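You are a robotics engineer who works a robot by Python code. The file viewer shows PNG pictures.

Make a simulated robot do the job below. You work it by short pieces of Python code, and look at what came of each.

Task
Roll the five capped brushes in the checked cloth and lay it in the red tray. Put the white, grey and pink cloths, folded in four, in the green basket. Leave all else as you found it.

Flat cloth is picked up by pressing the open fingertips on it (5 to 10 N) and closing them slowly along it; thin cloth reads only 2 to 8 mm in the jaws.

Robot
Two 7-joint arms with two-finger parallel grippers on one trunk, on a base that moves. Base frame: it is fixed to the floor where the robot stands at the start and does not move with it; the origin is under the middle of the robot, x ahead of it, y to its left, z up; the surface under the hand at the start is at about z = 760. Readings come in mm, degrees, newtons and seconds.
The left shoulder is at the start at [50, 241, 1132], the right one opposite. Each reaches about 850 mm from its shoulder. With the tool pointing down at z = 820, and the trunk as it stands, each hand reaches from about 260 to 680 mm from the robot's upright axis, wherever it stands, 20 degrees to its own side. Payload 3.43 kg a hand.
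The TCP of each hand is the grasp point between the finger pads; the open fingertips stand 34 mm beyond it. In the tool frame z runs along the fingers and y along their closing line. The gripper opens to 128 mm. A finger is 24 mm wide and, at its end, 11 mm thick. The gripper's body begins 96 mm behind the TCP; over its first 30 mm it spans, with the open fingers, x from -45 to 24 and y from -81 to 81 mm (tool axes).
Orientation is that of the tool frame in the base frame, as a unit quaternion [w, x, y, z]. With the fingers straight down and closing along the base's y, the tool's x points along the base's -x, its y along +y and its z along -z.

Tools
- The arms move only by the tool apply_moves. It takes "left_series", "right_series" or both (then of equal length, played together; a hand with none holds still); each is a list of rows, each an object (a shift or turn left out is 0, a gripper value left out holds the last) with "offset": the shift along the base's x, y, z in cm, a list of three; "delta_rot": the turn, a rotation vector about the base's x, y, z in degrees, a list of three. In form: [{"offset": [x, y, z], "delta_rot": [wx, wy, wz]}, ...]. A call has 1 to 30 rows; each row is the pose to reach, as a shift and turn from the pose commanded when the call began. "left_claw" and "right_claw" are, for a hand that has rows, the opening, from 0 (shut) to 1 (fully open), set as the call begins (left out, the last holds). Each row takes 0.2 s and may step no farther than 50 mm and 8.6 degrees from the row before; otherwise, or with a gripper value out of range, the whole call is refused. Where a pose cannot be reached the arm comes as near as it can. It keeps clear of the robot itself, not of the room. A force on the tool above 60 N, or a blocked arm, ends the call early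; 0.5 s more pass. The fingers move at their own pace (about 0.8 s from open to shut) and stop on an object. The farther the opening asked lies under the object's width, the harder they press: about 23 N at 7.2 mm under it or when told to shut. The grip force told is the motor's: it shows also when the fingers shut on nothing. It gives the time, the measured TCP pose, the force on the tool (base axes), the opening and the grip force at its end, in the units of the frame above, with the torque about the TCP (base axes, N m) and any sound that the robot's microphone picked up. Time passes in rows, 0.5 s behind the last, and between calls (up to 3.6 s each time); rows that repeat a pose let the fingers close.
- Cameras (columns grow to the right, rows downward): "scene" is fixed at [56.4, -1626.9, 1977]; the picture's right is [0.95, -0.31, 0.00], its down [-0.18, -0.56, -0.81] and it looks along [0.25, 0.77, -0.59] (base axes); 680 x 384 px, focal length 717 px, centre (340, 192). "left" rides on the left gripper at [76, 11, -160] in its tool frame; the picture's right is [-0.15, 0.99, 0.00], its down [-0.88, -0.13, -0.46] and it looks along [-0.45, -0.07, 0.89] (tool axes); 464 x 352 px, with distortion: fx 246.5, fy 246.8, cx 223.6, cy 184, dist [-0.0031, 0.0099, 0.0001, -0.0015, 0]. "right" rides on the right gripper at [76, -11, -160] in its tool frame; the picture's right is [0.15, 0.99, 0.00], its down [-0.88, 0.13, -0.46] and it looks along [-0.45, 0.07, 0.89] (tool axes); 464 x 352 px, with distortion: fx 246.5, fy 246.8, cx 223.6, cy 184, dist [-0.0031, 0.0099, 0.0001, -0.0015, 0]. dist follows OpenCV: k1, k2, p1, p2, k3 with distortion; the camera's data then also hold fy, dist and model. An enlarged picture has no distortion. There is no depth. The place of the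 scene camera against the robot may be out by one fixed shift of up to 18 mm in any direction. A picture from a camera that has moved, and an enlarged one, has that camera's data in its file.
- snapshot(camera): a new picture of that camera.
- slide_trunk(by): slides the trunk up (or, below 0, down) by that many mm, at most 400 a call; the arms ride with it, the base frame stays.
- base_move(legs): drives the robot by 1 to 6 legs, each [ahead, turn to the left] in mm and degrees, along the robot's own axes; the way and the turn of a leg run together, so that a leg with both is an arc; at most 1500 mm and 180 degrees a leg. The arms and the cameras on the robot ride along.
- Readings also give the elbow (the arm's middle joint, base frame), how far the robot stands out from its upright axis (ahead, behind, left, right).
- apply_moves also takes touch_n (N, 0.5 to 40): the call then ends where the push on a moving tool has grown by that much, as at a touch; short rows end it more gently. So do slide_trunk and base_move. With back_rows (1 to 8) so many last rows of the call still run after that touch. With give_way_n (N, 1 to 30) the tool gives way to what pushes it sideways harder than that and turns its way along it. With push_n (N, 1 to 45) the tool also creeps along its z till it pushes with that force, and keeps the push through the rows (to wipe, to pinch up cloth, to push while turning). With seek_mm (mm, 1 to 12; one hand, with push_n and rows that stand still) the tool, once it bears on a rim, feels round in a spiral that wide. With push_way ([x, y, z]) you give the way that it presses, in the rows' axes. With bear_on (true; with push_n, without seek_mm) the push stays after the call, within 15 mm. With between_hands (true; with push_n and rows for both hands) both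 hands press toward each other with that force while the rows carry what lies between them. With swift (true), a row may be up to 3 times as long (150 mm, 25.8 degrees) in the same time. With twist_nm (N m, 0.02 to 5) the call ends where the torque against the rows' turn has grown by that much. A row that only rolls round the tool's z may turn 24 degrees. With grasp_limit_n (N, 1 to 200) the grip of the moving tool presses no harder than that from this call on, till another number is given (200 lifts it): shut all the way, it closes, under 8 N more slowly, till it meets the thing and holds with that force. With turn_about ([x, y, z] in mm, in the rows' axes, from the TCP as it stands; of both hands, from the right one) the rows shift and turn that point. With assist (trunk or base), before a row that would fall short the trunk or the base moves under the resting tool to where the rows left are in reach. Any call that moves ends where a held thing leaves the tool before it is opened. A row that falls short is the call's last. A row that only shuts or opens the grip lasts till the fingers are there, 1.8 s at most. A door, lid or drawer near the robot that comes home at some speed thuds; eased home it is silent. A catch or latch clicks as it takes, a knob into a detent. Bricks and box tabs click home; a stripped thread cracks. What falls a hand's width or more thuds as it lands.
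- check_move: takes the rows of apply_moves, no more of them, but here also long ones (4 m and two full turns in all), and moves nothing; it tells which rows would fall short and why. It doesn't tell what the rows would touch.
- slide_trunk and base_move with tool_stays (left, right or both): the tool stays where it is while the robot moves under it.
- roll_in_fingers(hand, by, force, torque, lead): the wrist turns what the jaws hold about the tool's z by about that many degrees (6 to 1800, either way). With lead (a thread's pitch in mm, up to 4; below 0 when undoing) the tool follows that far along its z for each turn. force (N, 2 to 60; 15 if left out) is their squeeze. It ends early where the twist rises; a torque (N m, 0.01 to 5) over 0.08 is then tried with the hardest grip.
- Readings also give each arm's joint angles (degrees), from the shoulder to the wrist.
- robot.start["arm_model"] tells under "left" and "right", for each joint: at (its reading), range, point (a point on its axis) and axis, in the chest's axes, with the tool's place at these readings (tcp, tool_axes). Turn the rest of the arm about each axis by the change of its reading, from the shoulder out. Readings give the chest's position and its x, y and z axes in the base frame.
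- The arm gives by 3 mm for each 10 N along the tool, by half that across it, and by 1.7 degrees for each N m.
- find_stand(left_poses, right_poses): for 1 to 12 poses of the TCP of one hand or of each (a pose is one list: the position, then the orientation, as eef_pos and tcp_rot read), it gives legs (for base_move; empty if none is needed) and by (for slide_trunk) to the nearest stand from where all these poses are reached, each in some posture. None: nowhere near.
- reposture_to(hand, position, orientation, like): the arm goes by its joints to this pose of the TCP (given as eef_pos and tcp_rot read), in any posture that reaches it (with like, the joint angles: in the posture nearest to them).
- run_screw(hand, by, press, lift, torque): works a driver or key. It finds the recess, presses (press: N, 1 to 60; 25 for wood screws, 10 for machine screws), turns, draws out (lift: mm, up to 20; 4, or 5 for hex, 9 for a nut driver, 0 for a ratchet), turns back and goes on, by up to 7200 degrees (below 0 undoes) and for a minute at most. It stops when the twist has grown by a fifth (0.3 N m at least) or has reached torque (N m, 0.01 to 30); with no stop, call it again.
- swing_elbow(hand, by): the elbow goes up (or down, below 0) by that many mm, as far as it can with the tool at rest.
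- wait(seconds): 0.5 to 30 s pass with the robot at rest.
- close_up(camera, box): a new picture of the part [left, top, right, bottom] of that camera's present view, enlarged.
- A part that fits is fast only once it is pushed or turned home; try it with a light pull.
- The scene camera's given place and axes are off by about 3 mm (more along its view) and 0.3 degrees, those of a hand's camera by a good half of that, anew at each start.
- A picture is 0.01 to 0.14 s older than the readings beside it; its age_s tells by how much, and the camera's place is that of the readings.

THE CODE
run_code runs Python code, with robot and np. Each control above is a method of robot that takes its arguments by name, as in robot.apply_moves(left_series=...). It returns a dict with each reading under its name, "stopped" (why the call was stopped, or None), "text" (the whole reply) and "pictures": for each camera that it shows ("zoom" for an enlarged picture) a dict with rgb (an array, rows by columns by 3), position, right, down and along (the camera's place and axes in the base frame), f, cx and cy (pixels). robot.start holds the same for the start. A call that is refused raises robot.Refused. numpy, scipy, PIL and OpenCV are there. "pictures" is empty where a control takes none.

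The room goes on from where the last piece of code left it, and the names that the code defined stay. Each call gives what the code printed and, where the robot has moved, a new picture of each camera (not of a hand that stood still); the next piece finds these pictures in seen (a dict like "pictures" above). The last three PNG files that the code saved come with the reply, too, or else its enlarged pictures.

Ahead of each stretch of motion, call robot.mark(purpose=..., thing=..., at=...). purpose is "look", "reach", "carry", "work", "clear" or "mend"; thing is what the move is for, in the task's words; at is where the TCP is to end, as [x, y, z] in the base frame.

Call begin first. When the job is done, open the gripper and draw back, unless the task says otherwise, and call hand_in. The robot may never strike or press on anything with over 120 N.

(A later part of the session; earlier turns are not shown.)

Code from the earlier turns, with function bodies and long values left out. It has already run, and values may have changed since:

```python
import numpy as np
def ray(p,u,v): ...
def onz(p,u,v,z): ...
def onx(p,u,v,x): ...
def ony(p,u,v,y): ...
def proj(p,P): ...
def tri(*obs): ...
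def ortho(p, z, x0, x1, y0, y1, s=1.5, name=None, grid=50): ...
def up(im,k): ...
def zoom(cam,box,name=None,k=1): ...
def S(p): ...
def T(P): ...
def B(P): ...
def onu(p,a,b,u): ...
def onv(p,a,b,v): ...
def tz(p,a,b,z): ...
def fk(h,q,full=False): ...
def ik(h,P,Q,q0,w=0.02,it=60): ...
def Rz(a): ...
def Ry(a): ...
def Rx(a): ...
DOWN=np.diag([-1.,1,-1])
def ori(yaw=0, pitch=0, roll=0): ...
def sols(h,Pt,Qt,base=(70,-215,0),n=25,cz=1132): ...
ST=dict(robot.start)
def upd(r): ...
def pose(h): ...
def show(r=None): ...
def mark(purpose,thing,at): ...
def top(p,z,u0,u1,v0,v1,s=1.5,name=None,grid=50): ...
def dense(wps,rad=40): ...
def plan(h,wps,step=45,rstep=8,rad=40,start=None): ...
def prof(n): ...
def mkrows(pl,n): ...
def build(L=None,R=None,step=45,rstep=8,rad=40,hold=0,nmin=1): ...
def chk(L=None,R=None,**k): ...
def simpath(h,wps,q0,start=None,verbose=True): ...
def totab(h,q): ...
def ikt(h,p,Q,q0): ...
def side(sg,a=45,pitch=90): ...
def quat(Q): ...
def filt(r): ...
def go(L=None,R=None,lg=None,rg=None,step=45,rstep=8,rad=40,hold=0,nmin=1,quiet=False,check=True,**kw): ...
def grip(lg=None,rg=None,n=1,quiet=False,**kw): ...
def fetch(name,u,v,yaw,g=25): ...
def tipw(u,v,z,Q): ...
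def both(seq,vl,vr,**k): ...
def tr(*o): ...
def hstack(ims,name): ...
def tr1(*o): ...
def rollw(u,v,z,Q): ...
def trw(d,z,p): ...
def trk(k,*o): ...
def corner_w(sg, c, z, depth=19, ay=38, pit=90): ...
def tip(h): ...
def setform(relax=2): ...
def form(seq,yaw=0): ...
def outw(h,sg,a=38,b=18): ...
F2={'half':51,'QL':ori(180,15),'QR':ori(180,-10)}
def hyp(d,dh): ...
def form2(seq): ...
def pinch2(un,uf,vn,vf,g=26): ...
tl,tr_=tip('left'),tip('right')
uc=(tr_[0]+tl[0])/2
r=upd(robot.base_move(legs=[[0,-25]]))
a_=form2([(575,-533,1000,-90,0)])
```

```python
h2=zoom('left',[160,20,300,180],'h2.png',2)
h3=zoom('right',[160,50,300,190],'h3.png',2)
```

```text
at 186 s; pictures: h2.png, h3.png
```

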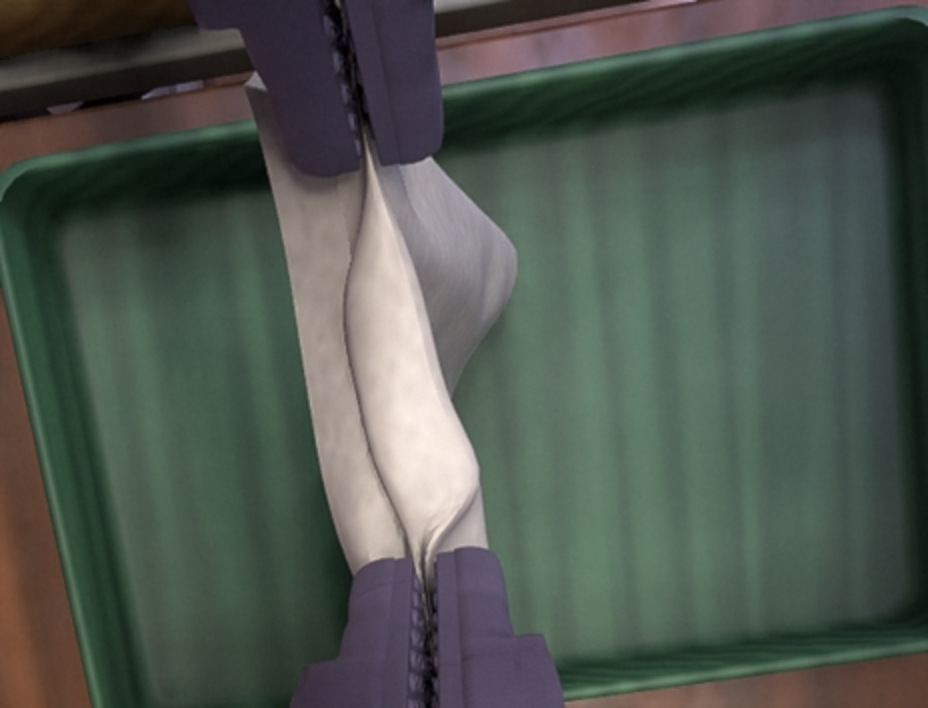

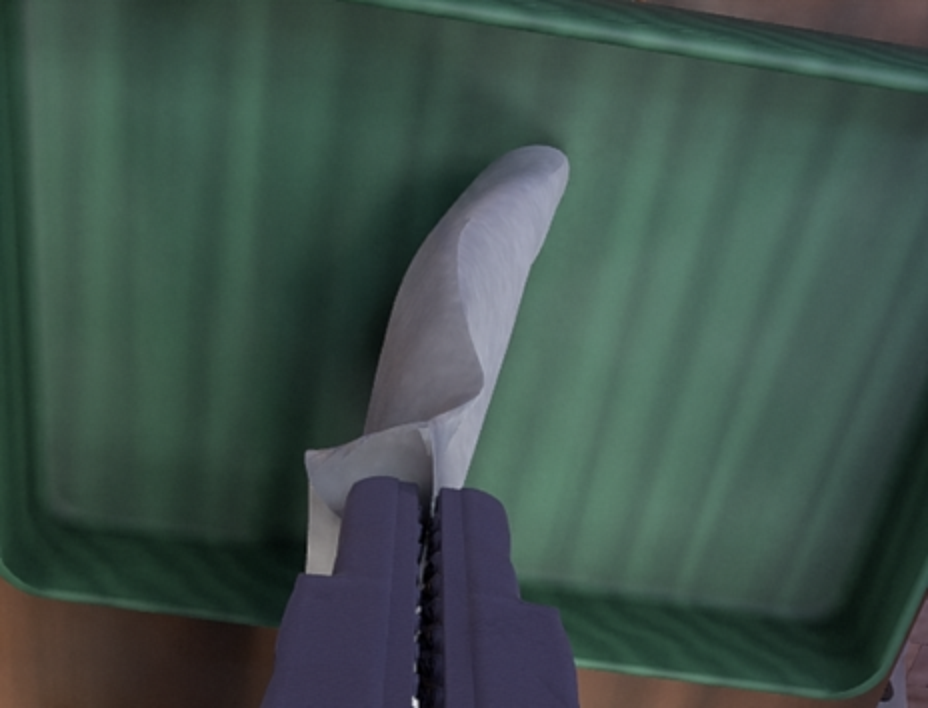

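```python
print(tr((h2,517,262),(h3,566,160)))
for z in (770,790,810): print(tz(h3,560/2,150/2,z),tz(h2,517/2,255/2,z))
print(tip('left'),tip('right'))
print('basket',tz(h3,700/2,38/2,806),tz(h3,700/2,672/2,806),tz(h2,700/2,672/2,806),tz(h2,600/2,60/2,806))
```

```text
(array([ 555.9, -588. ,  765.7]), [0.6, 0.6])
[ 559.4 -591.5  770. ] [ 555.3 -589.6  770. ]
[ 561.5 -596.2  790. ] [ 556.4 -585.9  790. ]
[ 563.6 -601.   810. ] [ 557.6 -582.2  810. ]
[ 590.3 -490.1  979.3] [ 589.2 -577.1  980. ]
basket [ 533.7 -631.9  806. ] [ 479.  -437.7  806. ] [ 511.6 -438.4  806. ] [ 524.6 -635.6  806. ]
at 186 s; pictures: none, as the robot has not moved
```

```python
mark('work','white cloth',form2([(472,-533,868,-90,-5)])['L'][0][0])
go(**form2([(610,-533,984,-90,-12),(580,-533,972,-90,-12),(535,-533,945,-90,-10),(472,-533,868,-90,-5)]),step=20,rad=12)
g2=zoom('scene',[280,290,430,384],'g2.png',2)
h2=zoom('left',[100,0,340,220],'h2.png',2)
h3=zoom('right',[80,0,320,220],'h3.png',2)
```

```text
t 188.9 stopped: None
left [ 468.3 -480.1  901.5] z [0.09, -0.26, -0.96] x [-0.02, -0.96, 0.26] gap 2.7 grip 23.4 F [ 0.1 -2.3  0. ] q [96, 8, -97, 92, -95, 71, 23]
right [ 469.1 -582.5  901.1] z [0.09, 0.17, -0.98] x [0.01, -0.98, -0.17] gap 1.9 grip 22.6 F [1.2 1.4 1.9] q [94, 41, -95, 91, -80, 79, 111]
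at 189 s; pictures: scene, right, left, g2.png, h2.png, h3.png
```

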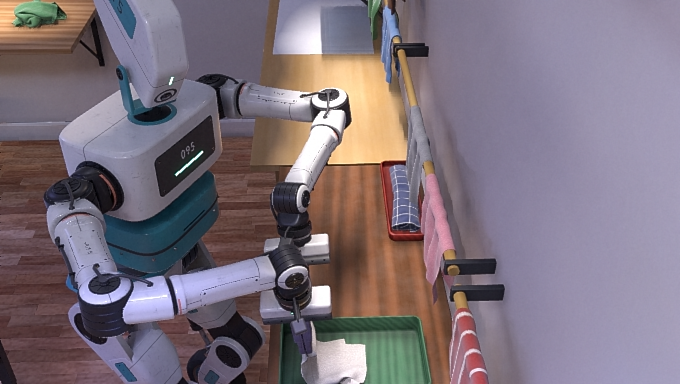

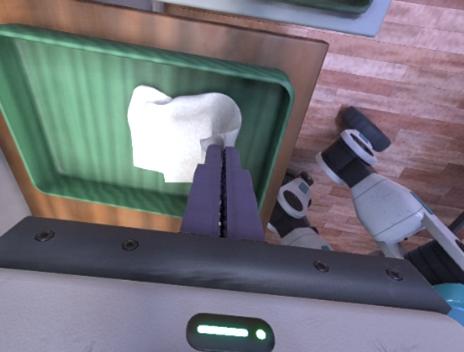

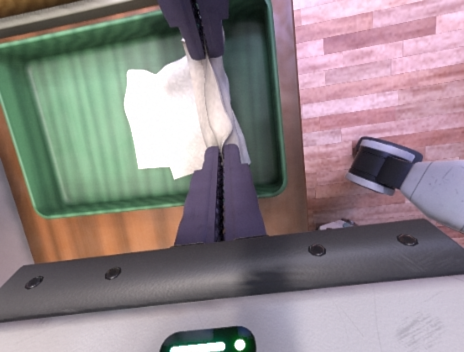

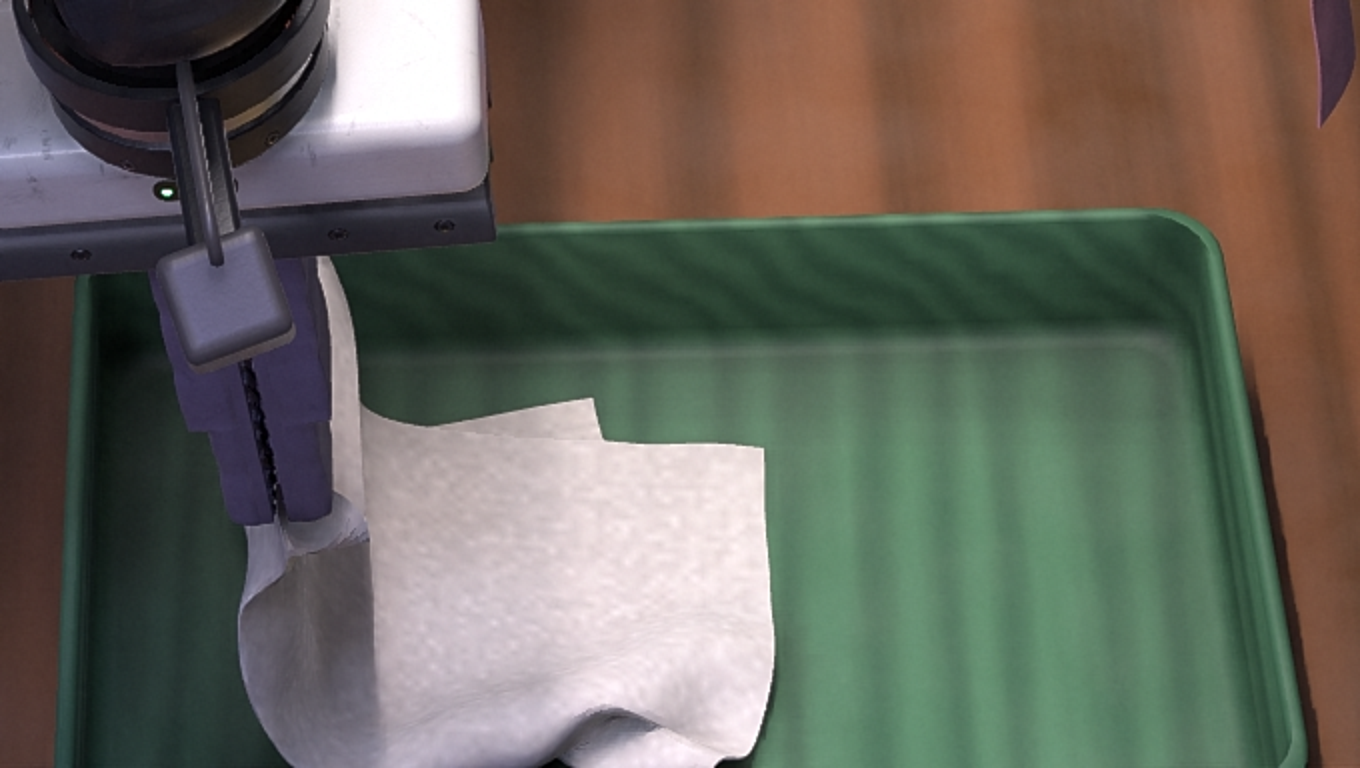

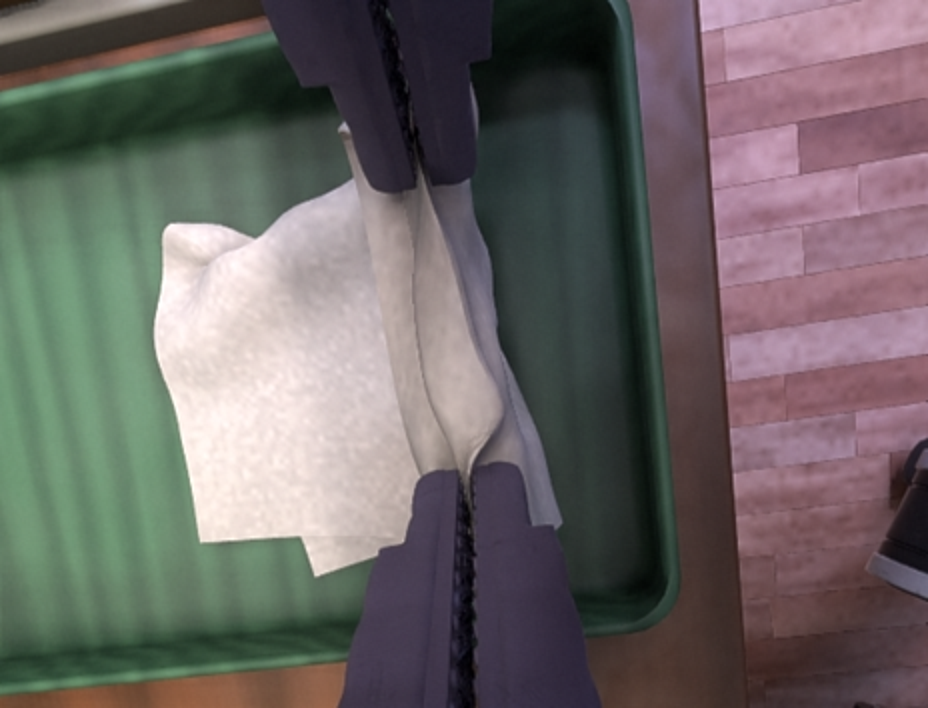

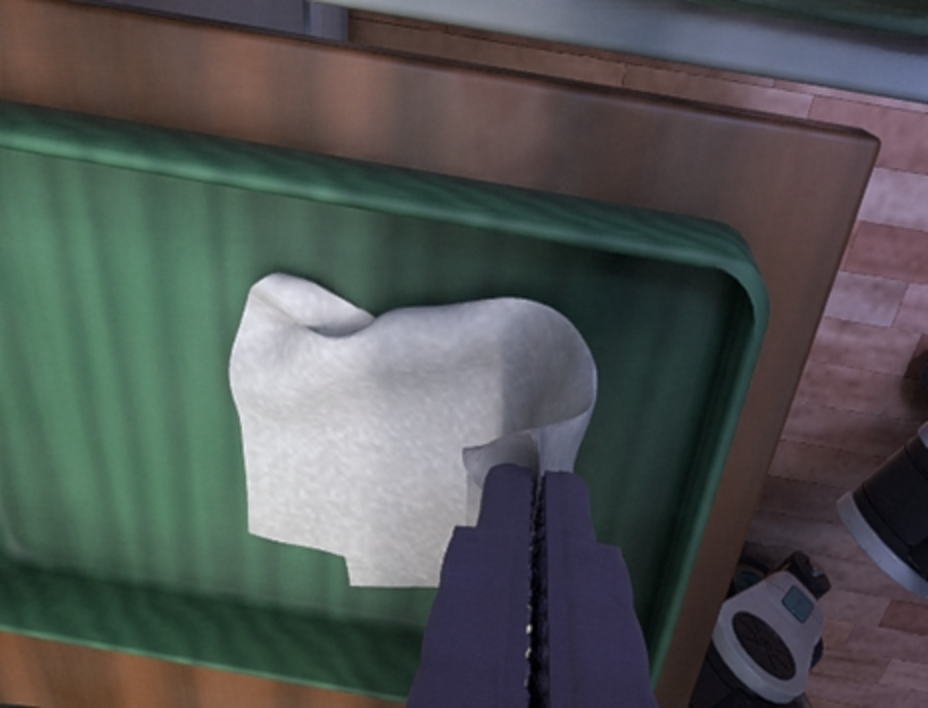

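```python
mark('mend','white cloth',form2([(655,-533,1000,-90,-38)])['L'][0][0])
go(**form2([(520,-533,950,-90,-15),(590,-533,1003,-90,-30),(655,-533,1003,-90,-38)]),step=25,rad=25)
r=robot.snapshot(camera='scene')
g2=zoom('scene',[300,230,450,384],'g2.png',2)
h2=zoom('left',[100,0,340,220],'h2.png',2)
h3=zoom('right',[100,0,340,220],'h3.png',2)
```

```text
t 191.5 stopped: None
left [ 635.8 -480.3 1028.3] z [0.59, -0.25, -0.76] x [-0.16, -0.97, 0.2] gap 2.7 grip 22.7 F [ 1.1 -2.1  0.5] q [110, 8, -102, 83, -110, 76, 10]
right [ 635.2 -581.9 1029.1] z [0.6, 0.17, -0.78] x [0.1, -0.99, -0.13] gap 1.9 grip 23.4 F [0.9 5.9 0. ] q [97, 32, -86, 76, -88, 60, 105]
at 192 s; pictures: scene, right, left, g2.png, h2.png, h3.png
```

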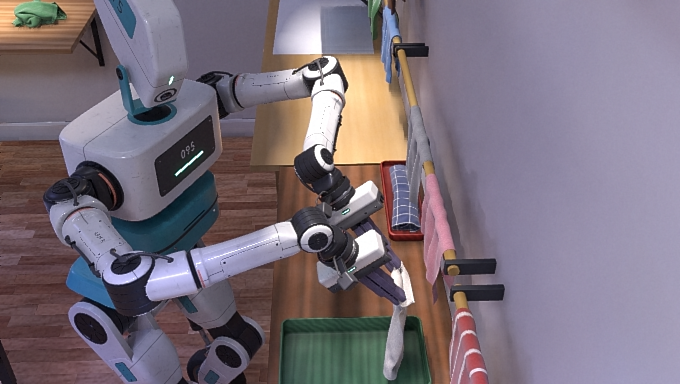

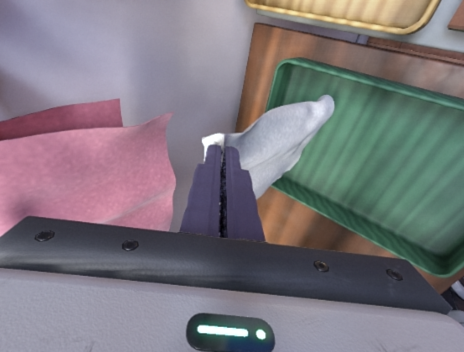

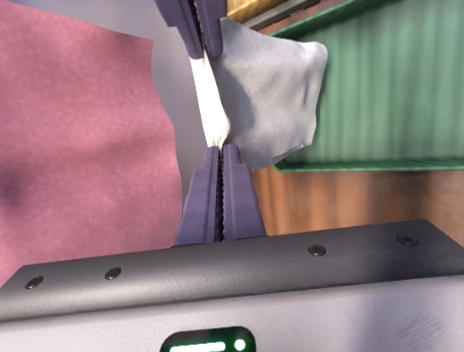

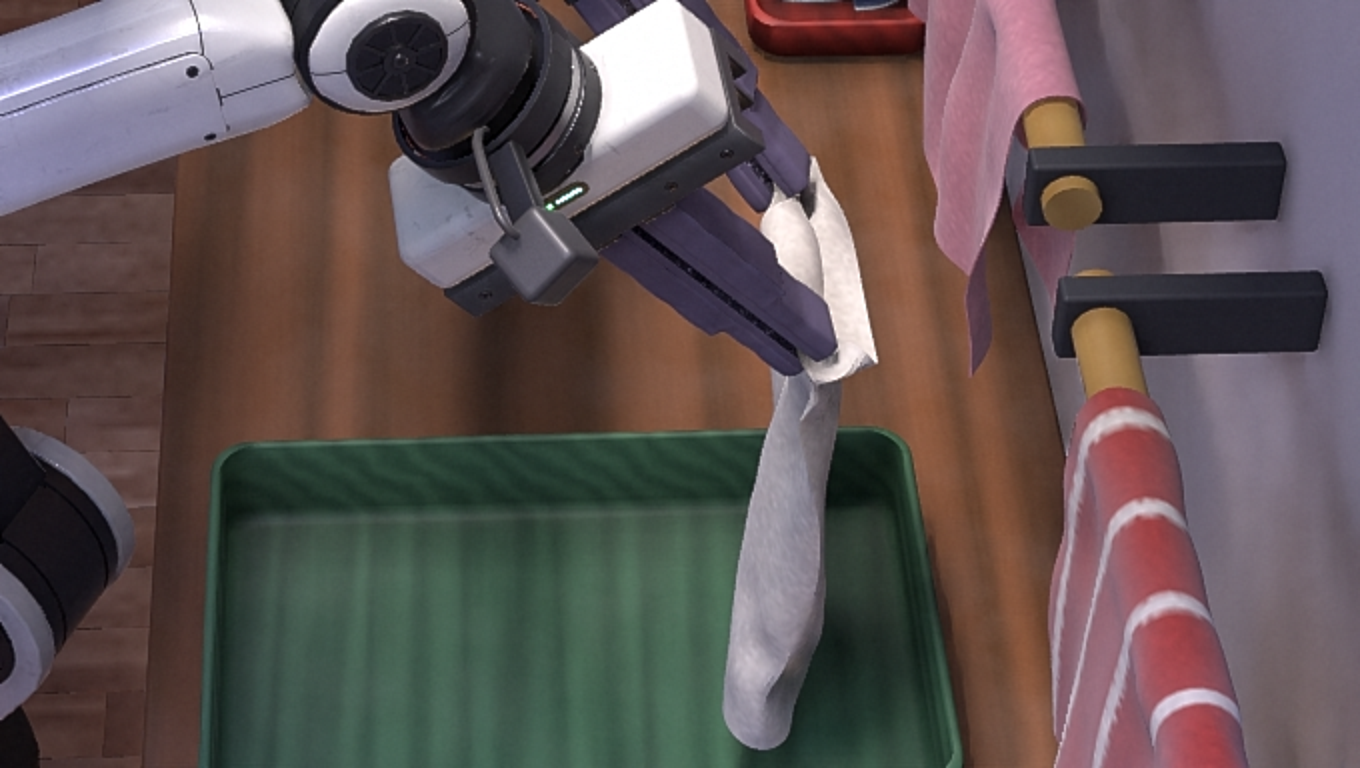

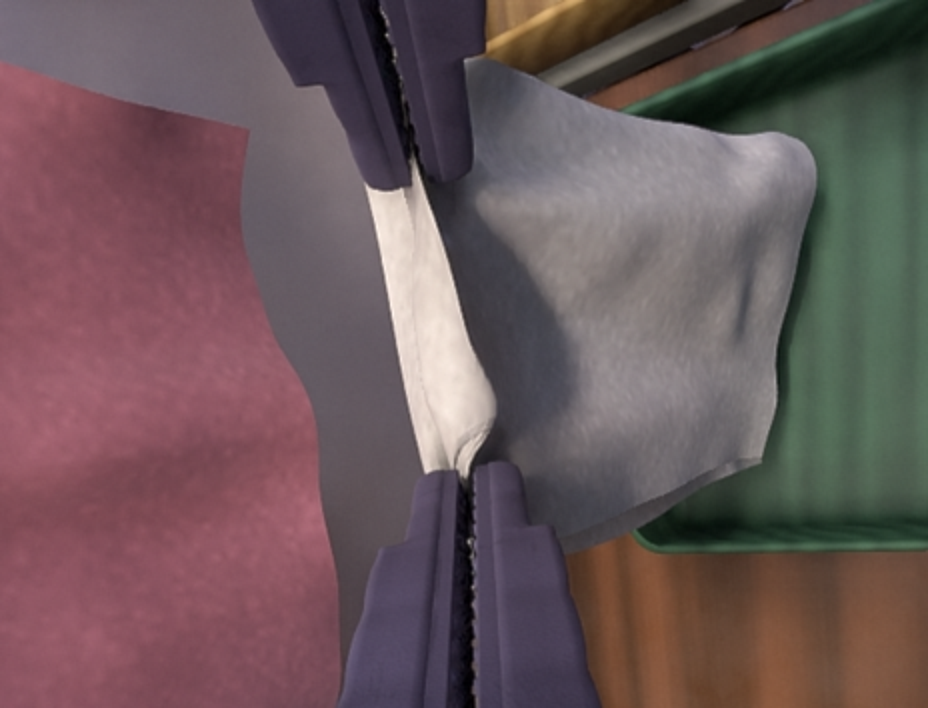

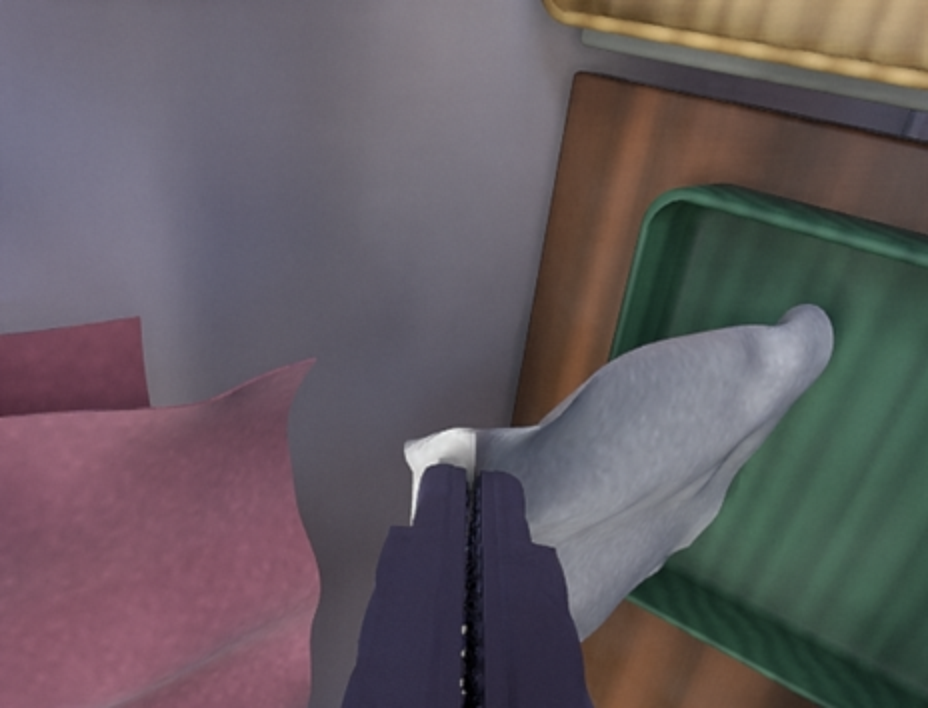

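```python
print(tr((S(g2),760,740),(h2,812,160),(h3,825,320)))
print('open corner',tr((h2,762,461),(h3,690,545)),tr((h2,762,461),(h3,660,572)))
print('pink corner',tr((h2,249,129),(h3,316,359),(S(g2),972,375)),'pink back',onu(h3,70,158.5,738))
```

```text
(array([ 640.1, -594.4,  785.7]), [3.8, 6.5, 2.8])
open corner (array([ 659.7, -474.3,  796.7]), [0.9, 0.9]) (array([ 651.7, -477.4,  833.8]), [6.7, 6.7])
pink corner (array([ 714.6, -598.6, 1004.7]), [0.5, 2.0, 1.8]) pink back [ 738.  -607.  1042.9]
at 192 s; pictures: none, as the robot has not moved
```

```python
go(**form2([(645,-533,984,-90,-38),(610,-533,978,-90,-38),(560,-533,964,-90,-35),(495,-533,925,-90,-25),(440,-533,866,-90,-12)]),step=20,rad=15)
g2=zoom('scene',[280,290,430,384],'g2.png',2)
h2=zoom('left',[100,0,340,220],'h2.png',2)
h3=zoom('right',[80,0,320,220],'h3.png',2)
```

```text
t 195.7 stopped: None
left [ 432.5 -480.7  898.5] z [0.2, -0.26, -0.94] x [-0.05, -0.96, 0.26] gap 2.7 grip 23.0 F [ 0.3 -1.3  1.4] q [97, 3, -99, 98, -103, 75, 34]
right [ 432.4 -582.7  899.2] z [0.21, 0.17, -0.96] x [0.04, -0.99, -0.17] gap 1.9 grip 23.0 F [0.7 3.  3.4] q [94, 52, -96, 106, -85, 71, 115]
at 196 s; pictures: scene, right, left, g2.png, h2.png, h3.png
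```

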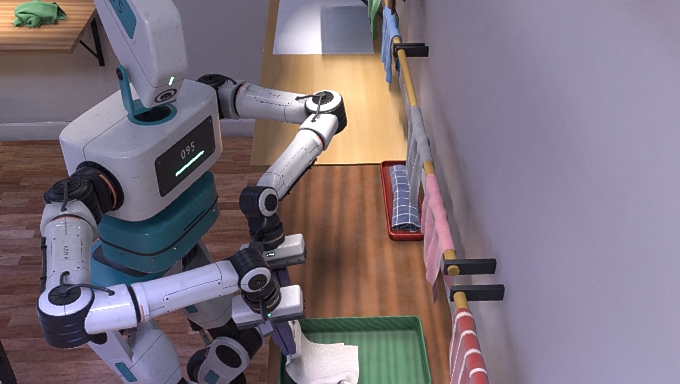

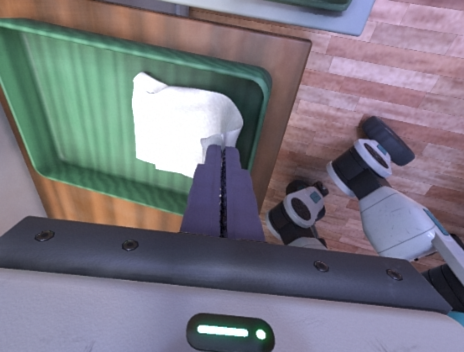

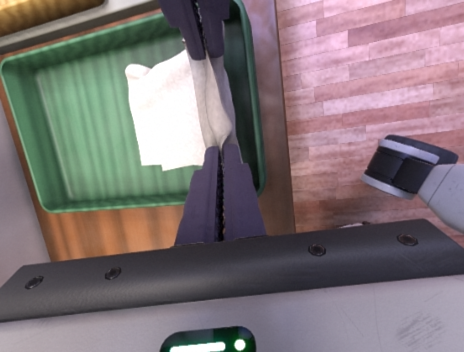

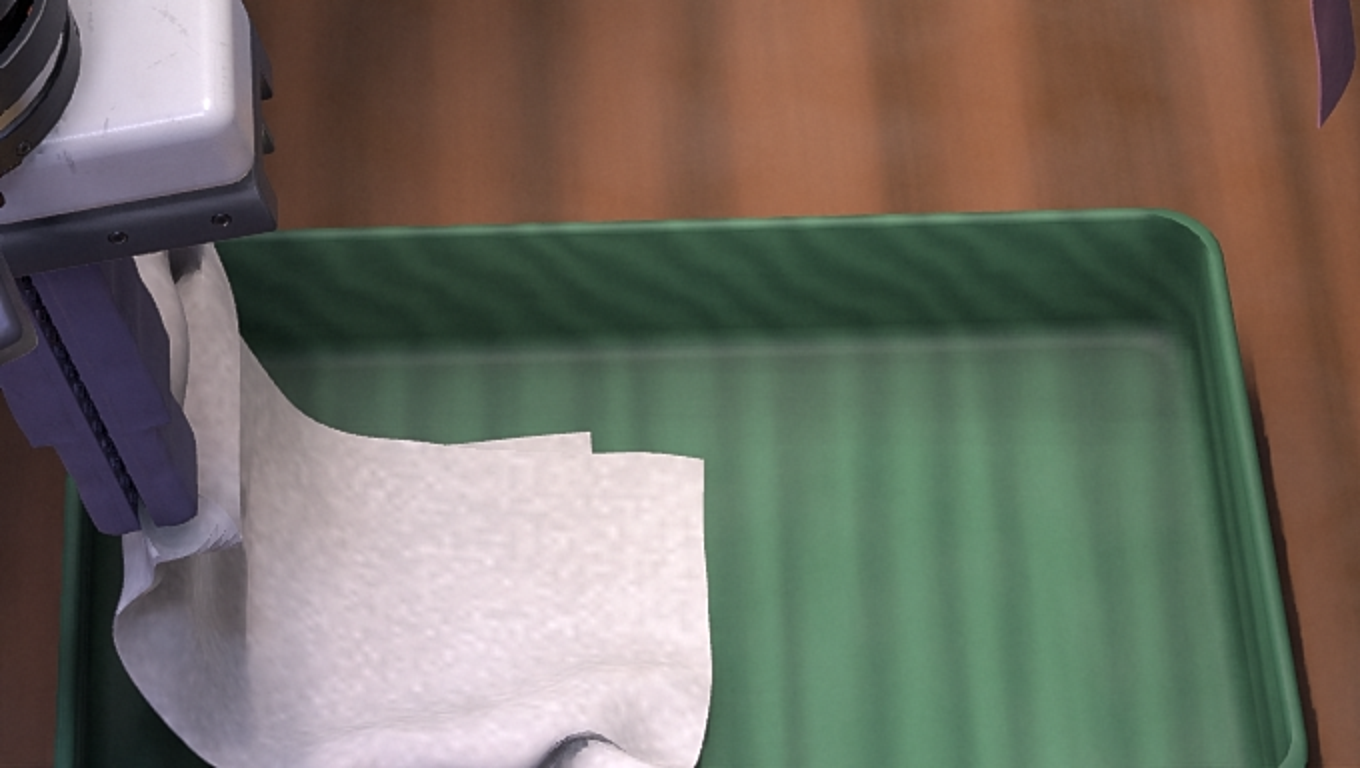

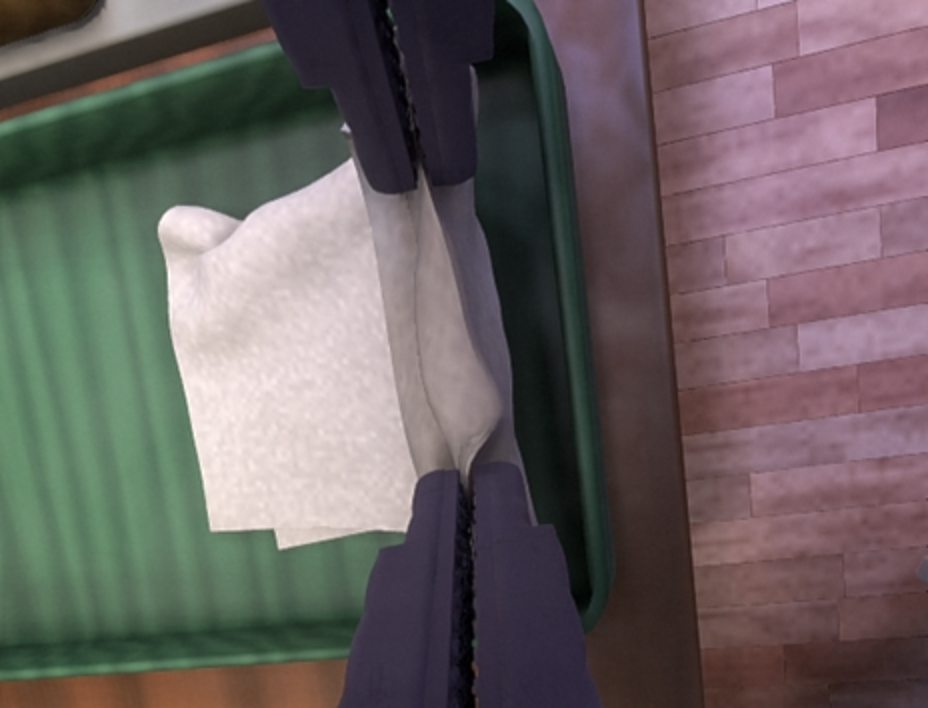

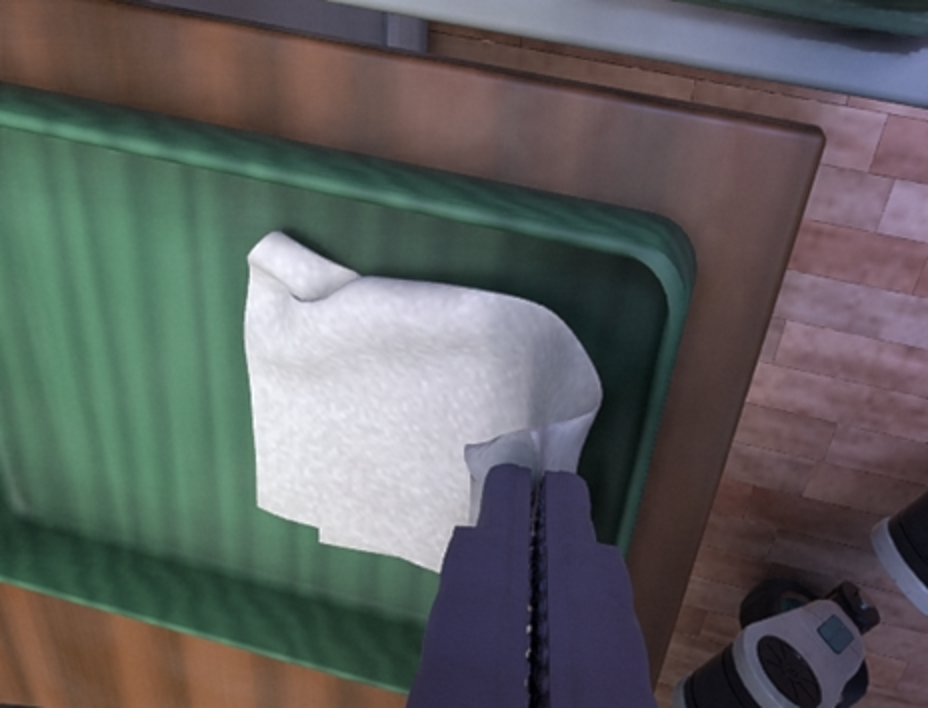

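```python
print(tz(S(g2),703/2,459/2,765),tz(S(g2),590/2,432/2,764),tz(h3,248/2,258/2,772),tz(h2,160/2,225/2,772),tz(h3,400/2,282/2,772))
mark('work','white cloth',form2([(530,-535,777,-90,5)])['L'][0][0])
go(**form2([(470,-534,835,-90,-5),(510,-535,797,-90,5),(530,-535,779,-90,8)]),step=18,rad=20)
g2=zoom('scene',[280,290,430,384],'g2.png',2)
h2=zoom('left',[60,0,400,240],'h2.png',2)
h3=zoom('right',[60,0,400,240],'h3.png',2)
```

```text
[ 580.9 -484.3  765. ] [ 550.7 -472.7  764. ] [ 574.8 -592.   772. ] [ 574.6 -603.6  772. ] [ 516.6 -595.8  772. ]
t 198.0 stopped: None
left [ 533.8 -483.   812.4] z [-0.13, -0.26, -0.96] x [0.03, -0.97, 0.26] gap 3.0 grip 23.1 F [-1.3 -0.6  1.7] q [81, 9, -94, 69, -87, 67, -4]
right [ 534.6 -584.8  812.7] z [-0.13, 0.18, -0.98] x [-0.02, -0.98, -0.18] gap 1.9 grip 22.8 F [-0.7  1.1  1.3] q [84, 15, -99, 47, -76, 86, 94]
at 198 s; pictures: scene, right, left, g2.png, h2.png, h3.png
```

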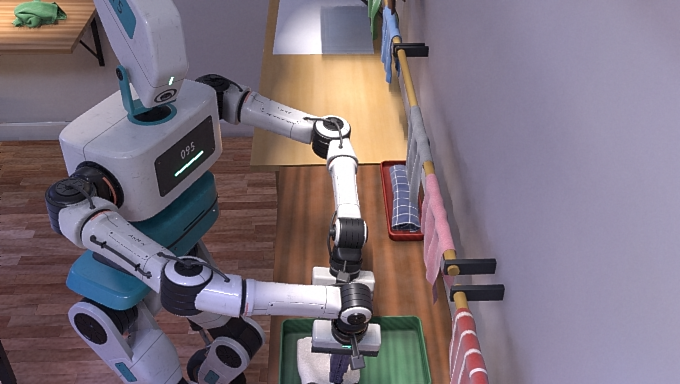

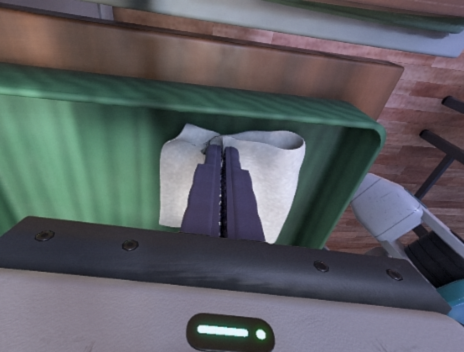

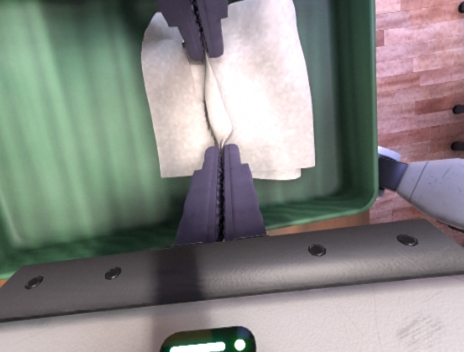

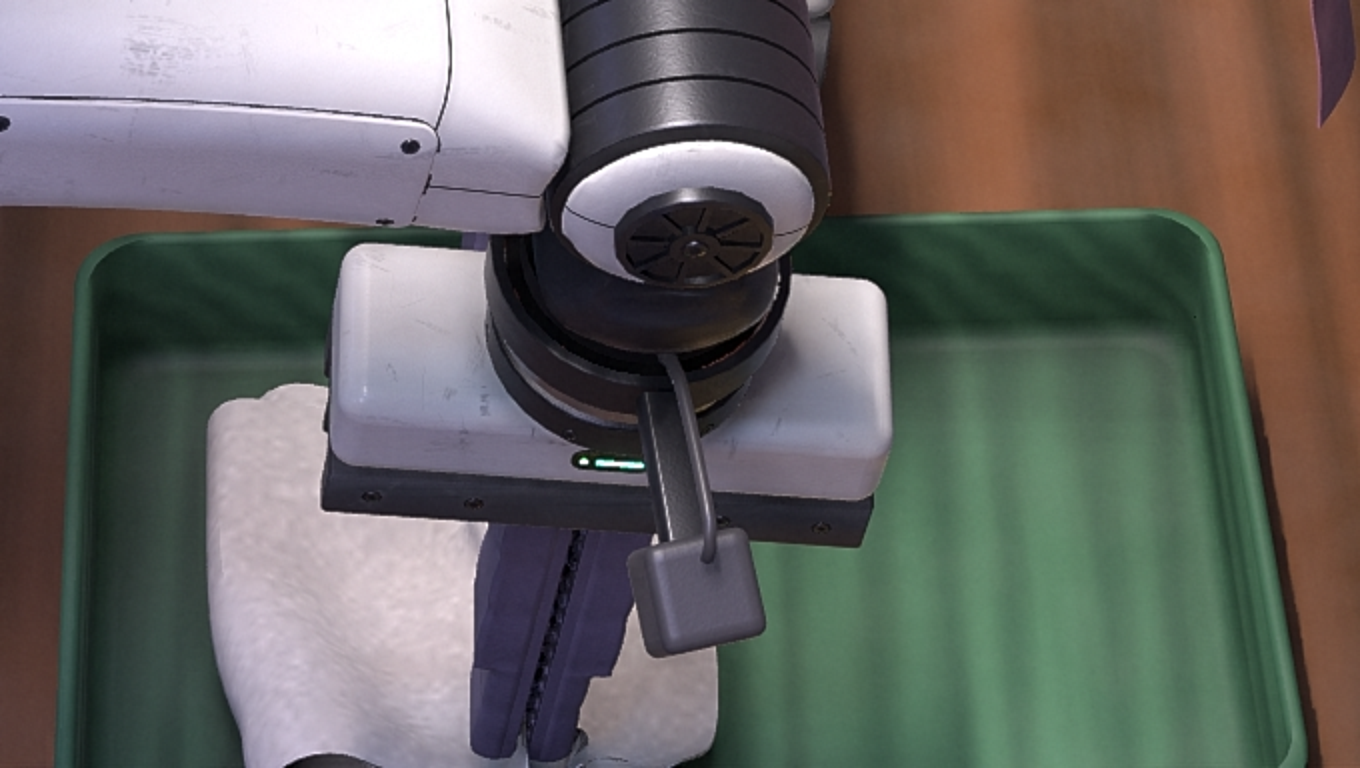

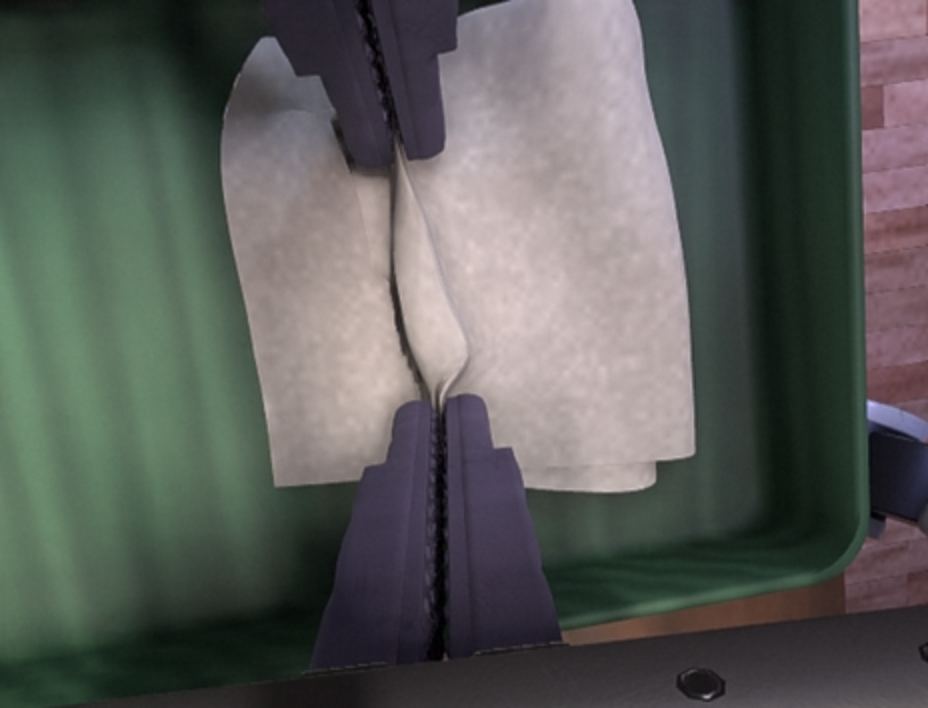

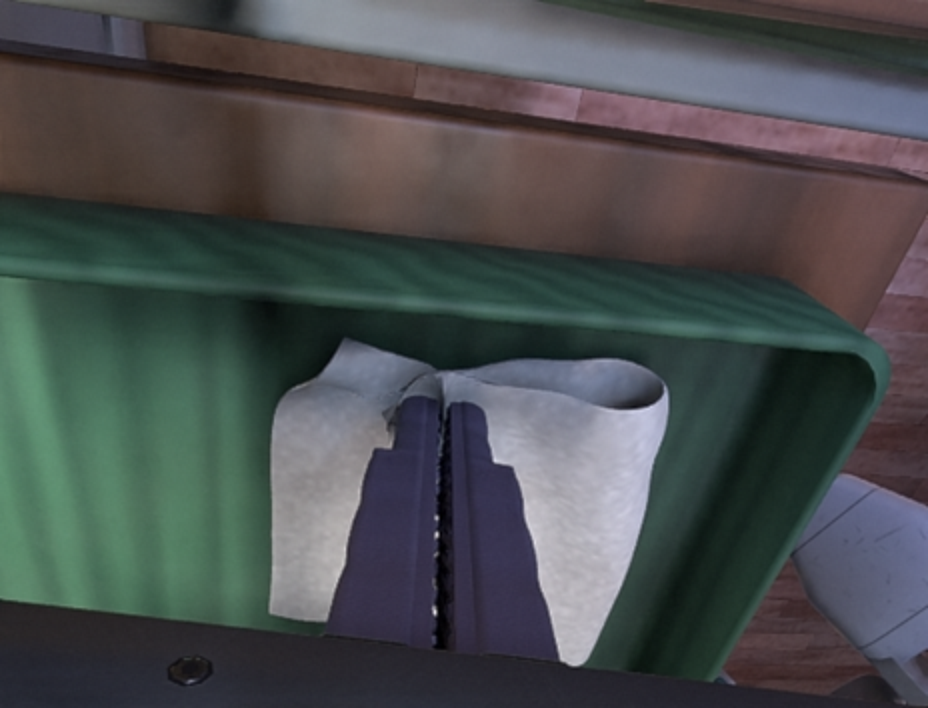

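```python
mark('clear','white cloth',form2([(540,-535,870,-90,0)])['L'][0][0])
go(**form2([(541,-535,776,-90,5)]),lg=30,rg=30,nmin=3,quiet=True)
go(**form2([(548,-535,800,-90,3),(530,-520,880,-85,-5)]),step=28,rad=15)
g2=zoom('scene',[280,310,400,384],'g2.png',2)
h2=zoom('left',[100,0,340,220],'h2.png',2)
h3=zoom('right',[110,30,350,240],'h3.png',2)
```

```text
t 200.6 stopped: None
left [ 522.3 -467.7  912.3] z [0.11, -0.25, -0.96] x [0.06, -0.96, 0.26] gap 30.0 grip 0.1 F [ 0.1 -0.1 -0.9] q [96, 12, -96, 87, -94, 73, 19]
right [ 531.1 -569.5  913.9] z [0.07, 0.18, -0.98] x [0.1, -0.98, -0.17] gap 30.0 grip 0.1 F [-0.   0.5 -1. ] q [94, 28, -94, 73, -77, 82, 101]
at 201 s; pictures: scene, right, left, g2.png, h2.png, h3.png
```

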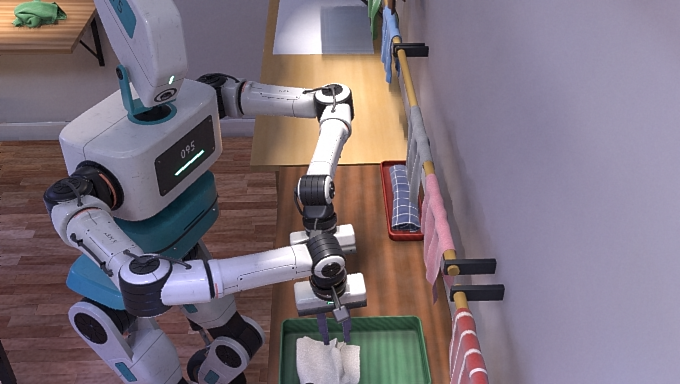

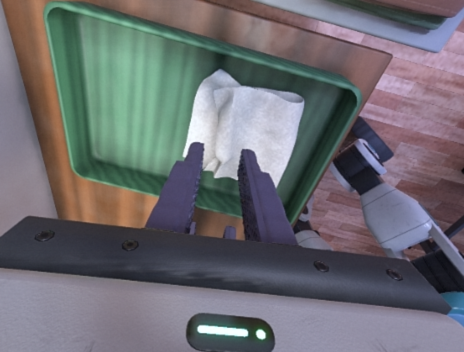

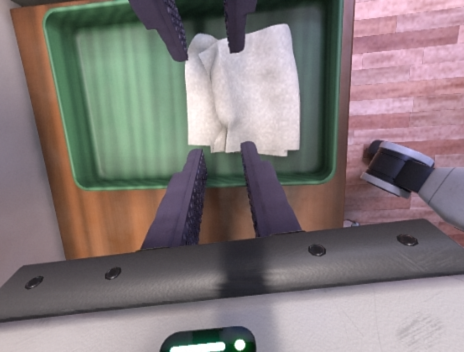

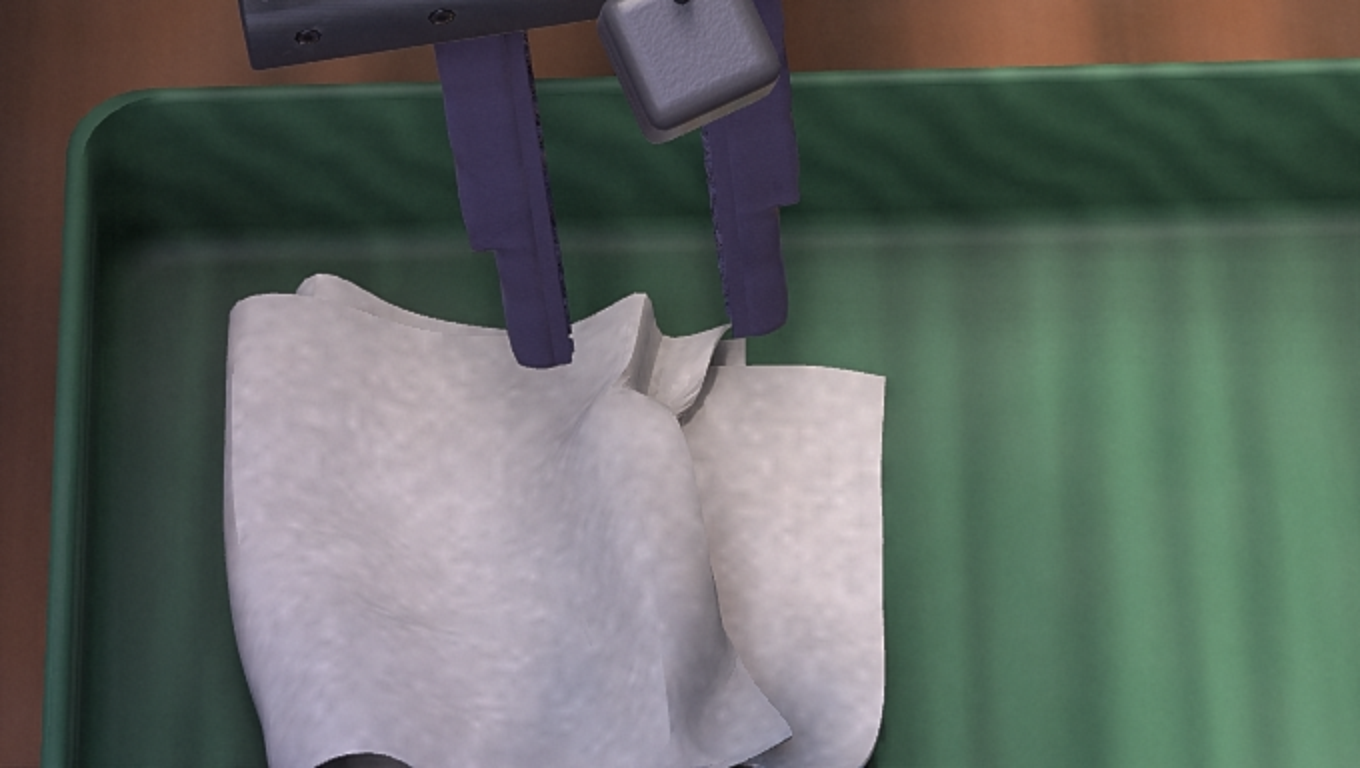

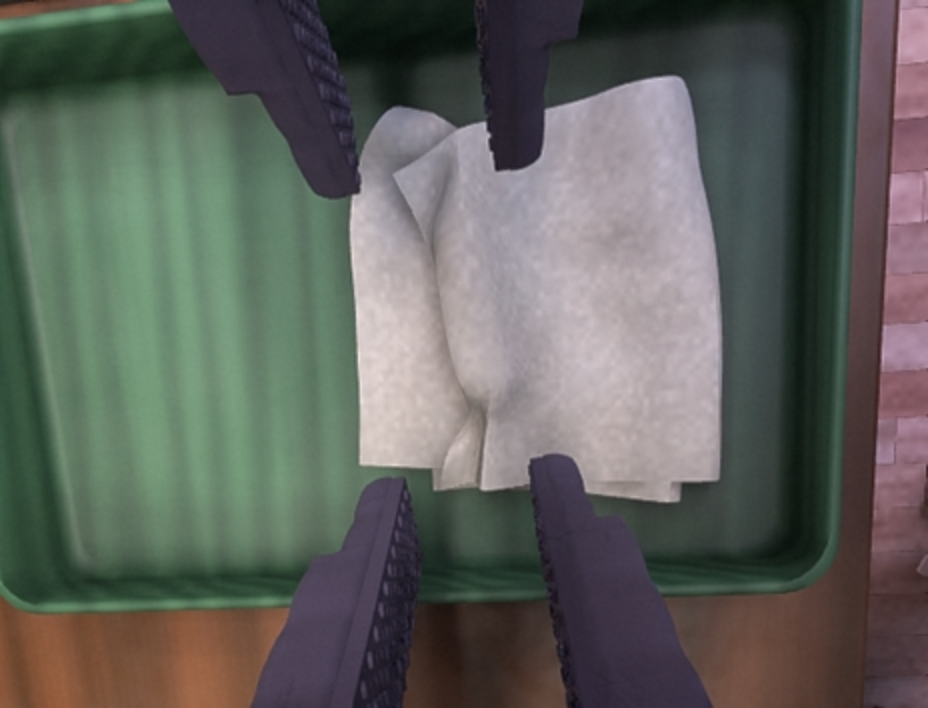

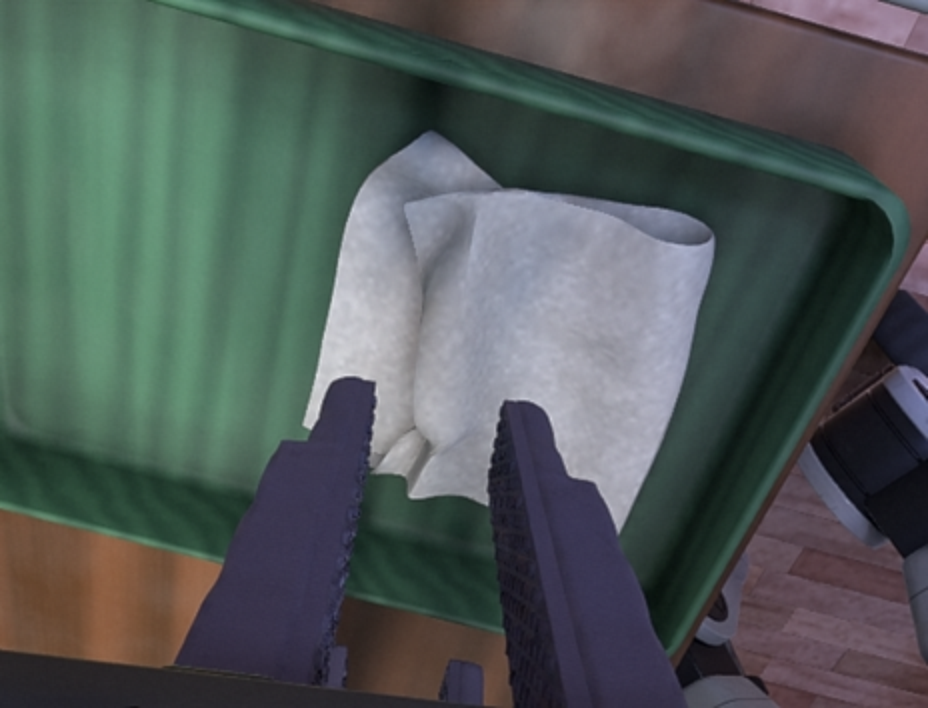

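```python
def railQ(sg,ay=43,pit=86): return Rz(-sg*ay)@Ry(-pit)@Rz(180)@DOWN
Lw=[((520,-300,960),ori(125,20,-15)),((560,-90,1010),side(1,35,60)),((625,-15,1030),railQ(1,42))]
Rw=[((530,-580,960),ori(130,10,10)),((560,-500,1010),side(-1,30,55)),((625,-415,1030),railQ(-1,42))]
mark('reach','grey cloth',(625,-15,1030))
go(L=Lw,R=Rw,lg=36,rg=36,rad=70)
h2=zoom('left',[100,0,400,220],'h2.png',3)
h3=zoom('right',[60,0,360,220],'h3.png',3)
```

```text
Traceback (most recent call last):
  File "code89", line 6, in <module>
    go(L=Lw,R=Rw,lg=36,rg=36,rad=70)
    ~~^^^^^^^^^^^^^^^^^^^^^^^^^^^^^^
  File "code21", line 10, in go
    if 'every row is in reach' not in t: raise RuntimeError(t)
                                         ^^^^^^^^^^^^^^^^^^^^^
RuntimeError: left hand would fall short: row 9, 10, 11, 12, 13, 14, 15, 16, 17, 18, 19, 20 (row 9: joint 4 at its end (1 is at the shoulder); short by 11.0 mm and 3.0 degrees; another posture of the arm reaches the last pose; with assist the robot looks for a place from which the rows are in reach)
at 201 s; pictures: scene
```

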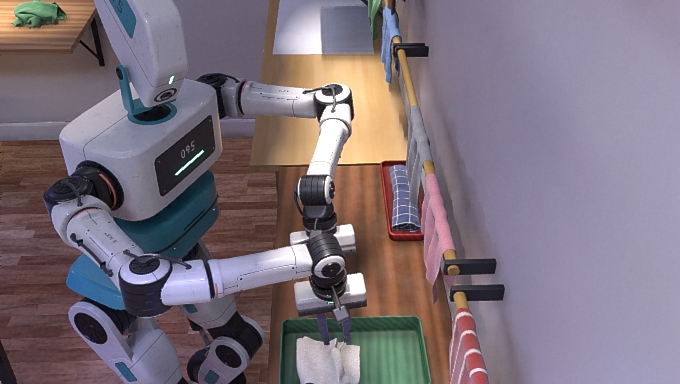

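```python
def formQ(seq,half,QL,QR):
    L=[];R=[]
    for u,v,z,rot in seq:
        e=np.array([0,half,0]); L.append(tipw(*(np.array([u,v,z])+e),Ry(rot)@QL)); R.append(tipw(*(np.array([u,v,z])-e),Ry(rot)@QR))
    return dict(L=L,R=R)
def cat(*ds): return dict(L=sum((d['L'] for d in ds),[]),R=sum((d['R'] for d in ds),[]))
def chkh(d,dh,nm):
    d=hyp(d,dh); a=build(d['L'],d['R'],step=150,rstep=25,rad=20); t=robot.check_move(**a)['text']
    print(nm,len(a['left_series']),t[:330].replace('\n',' | '))
VL=-250
for dh in (12,17):
    pre=dict(L=[((540,-300,960),ori(125,20,-15)),((600,-90,1010),side(1,35,60))],R=[((540,-540,960),ori(130,10,10)),((590,-470,1010),side(-1,30,55))])
    for nm,vr in(('grey',-212),('pink',-488)):
        s=cat(pre if nm=='grey' else dict(L=[((560,-330,980),side(1,35,50))],R=[((560,-650,980),side(-1,30,50))]),formQ([(660,vr,1022,0),(731,vr,1022,0),(660,vr,1065,15),(560,vr,1140,40),(470,vr,1170,60),(440,VL,1050,75),(415,VL,1018,78),(560,VL,882,85),(443,VL,776,85)],101,railQ(1,42),railQ(-1,42)))
        chkh(s,dh,(dh,nm))
    chkh(form2([(520,-450,900,-60,0),(497,VL,830,0,0),(497,VL,764,0,0),(497,VL,930,0,0),(540,-420,960,-50,-10),(690,-533,900,-90,-38),(590,-533,775,-90,-35)]),dh,(dh,'basket'))
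```

```text
(12, 'grey') 13 every row is in reach
(12, 'pink') 14 left hand would fall short: row 5, 6, 7 (row 5: joint 5 at its end (1 is at the shoulder); short by 50.0 mm and 22.0 degrees; another posture of the arm reaches the last pose; with assist the robot looks for a place from which the rows are in reach)
(12, 'basket') 11 every row is in reach
(17, 'grey') 13 every row is in reach
(17, 'pink') 14 left hand would fall short: row 5, 6 (row 5: joint 5 at its end (1 is at the shoulder); short by 52.0 mm and 22.0 degrees; another posture of the arm reaches the last pose; with assist the robot looks for a place from which the rows are in reach)
(17, 'basket') 11 every row is in reach
at 201 s; pictures: scene
```

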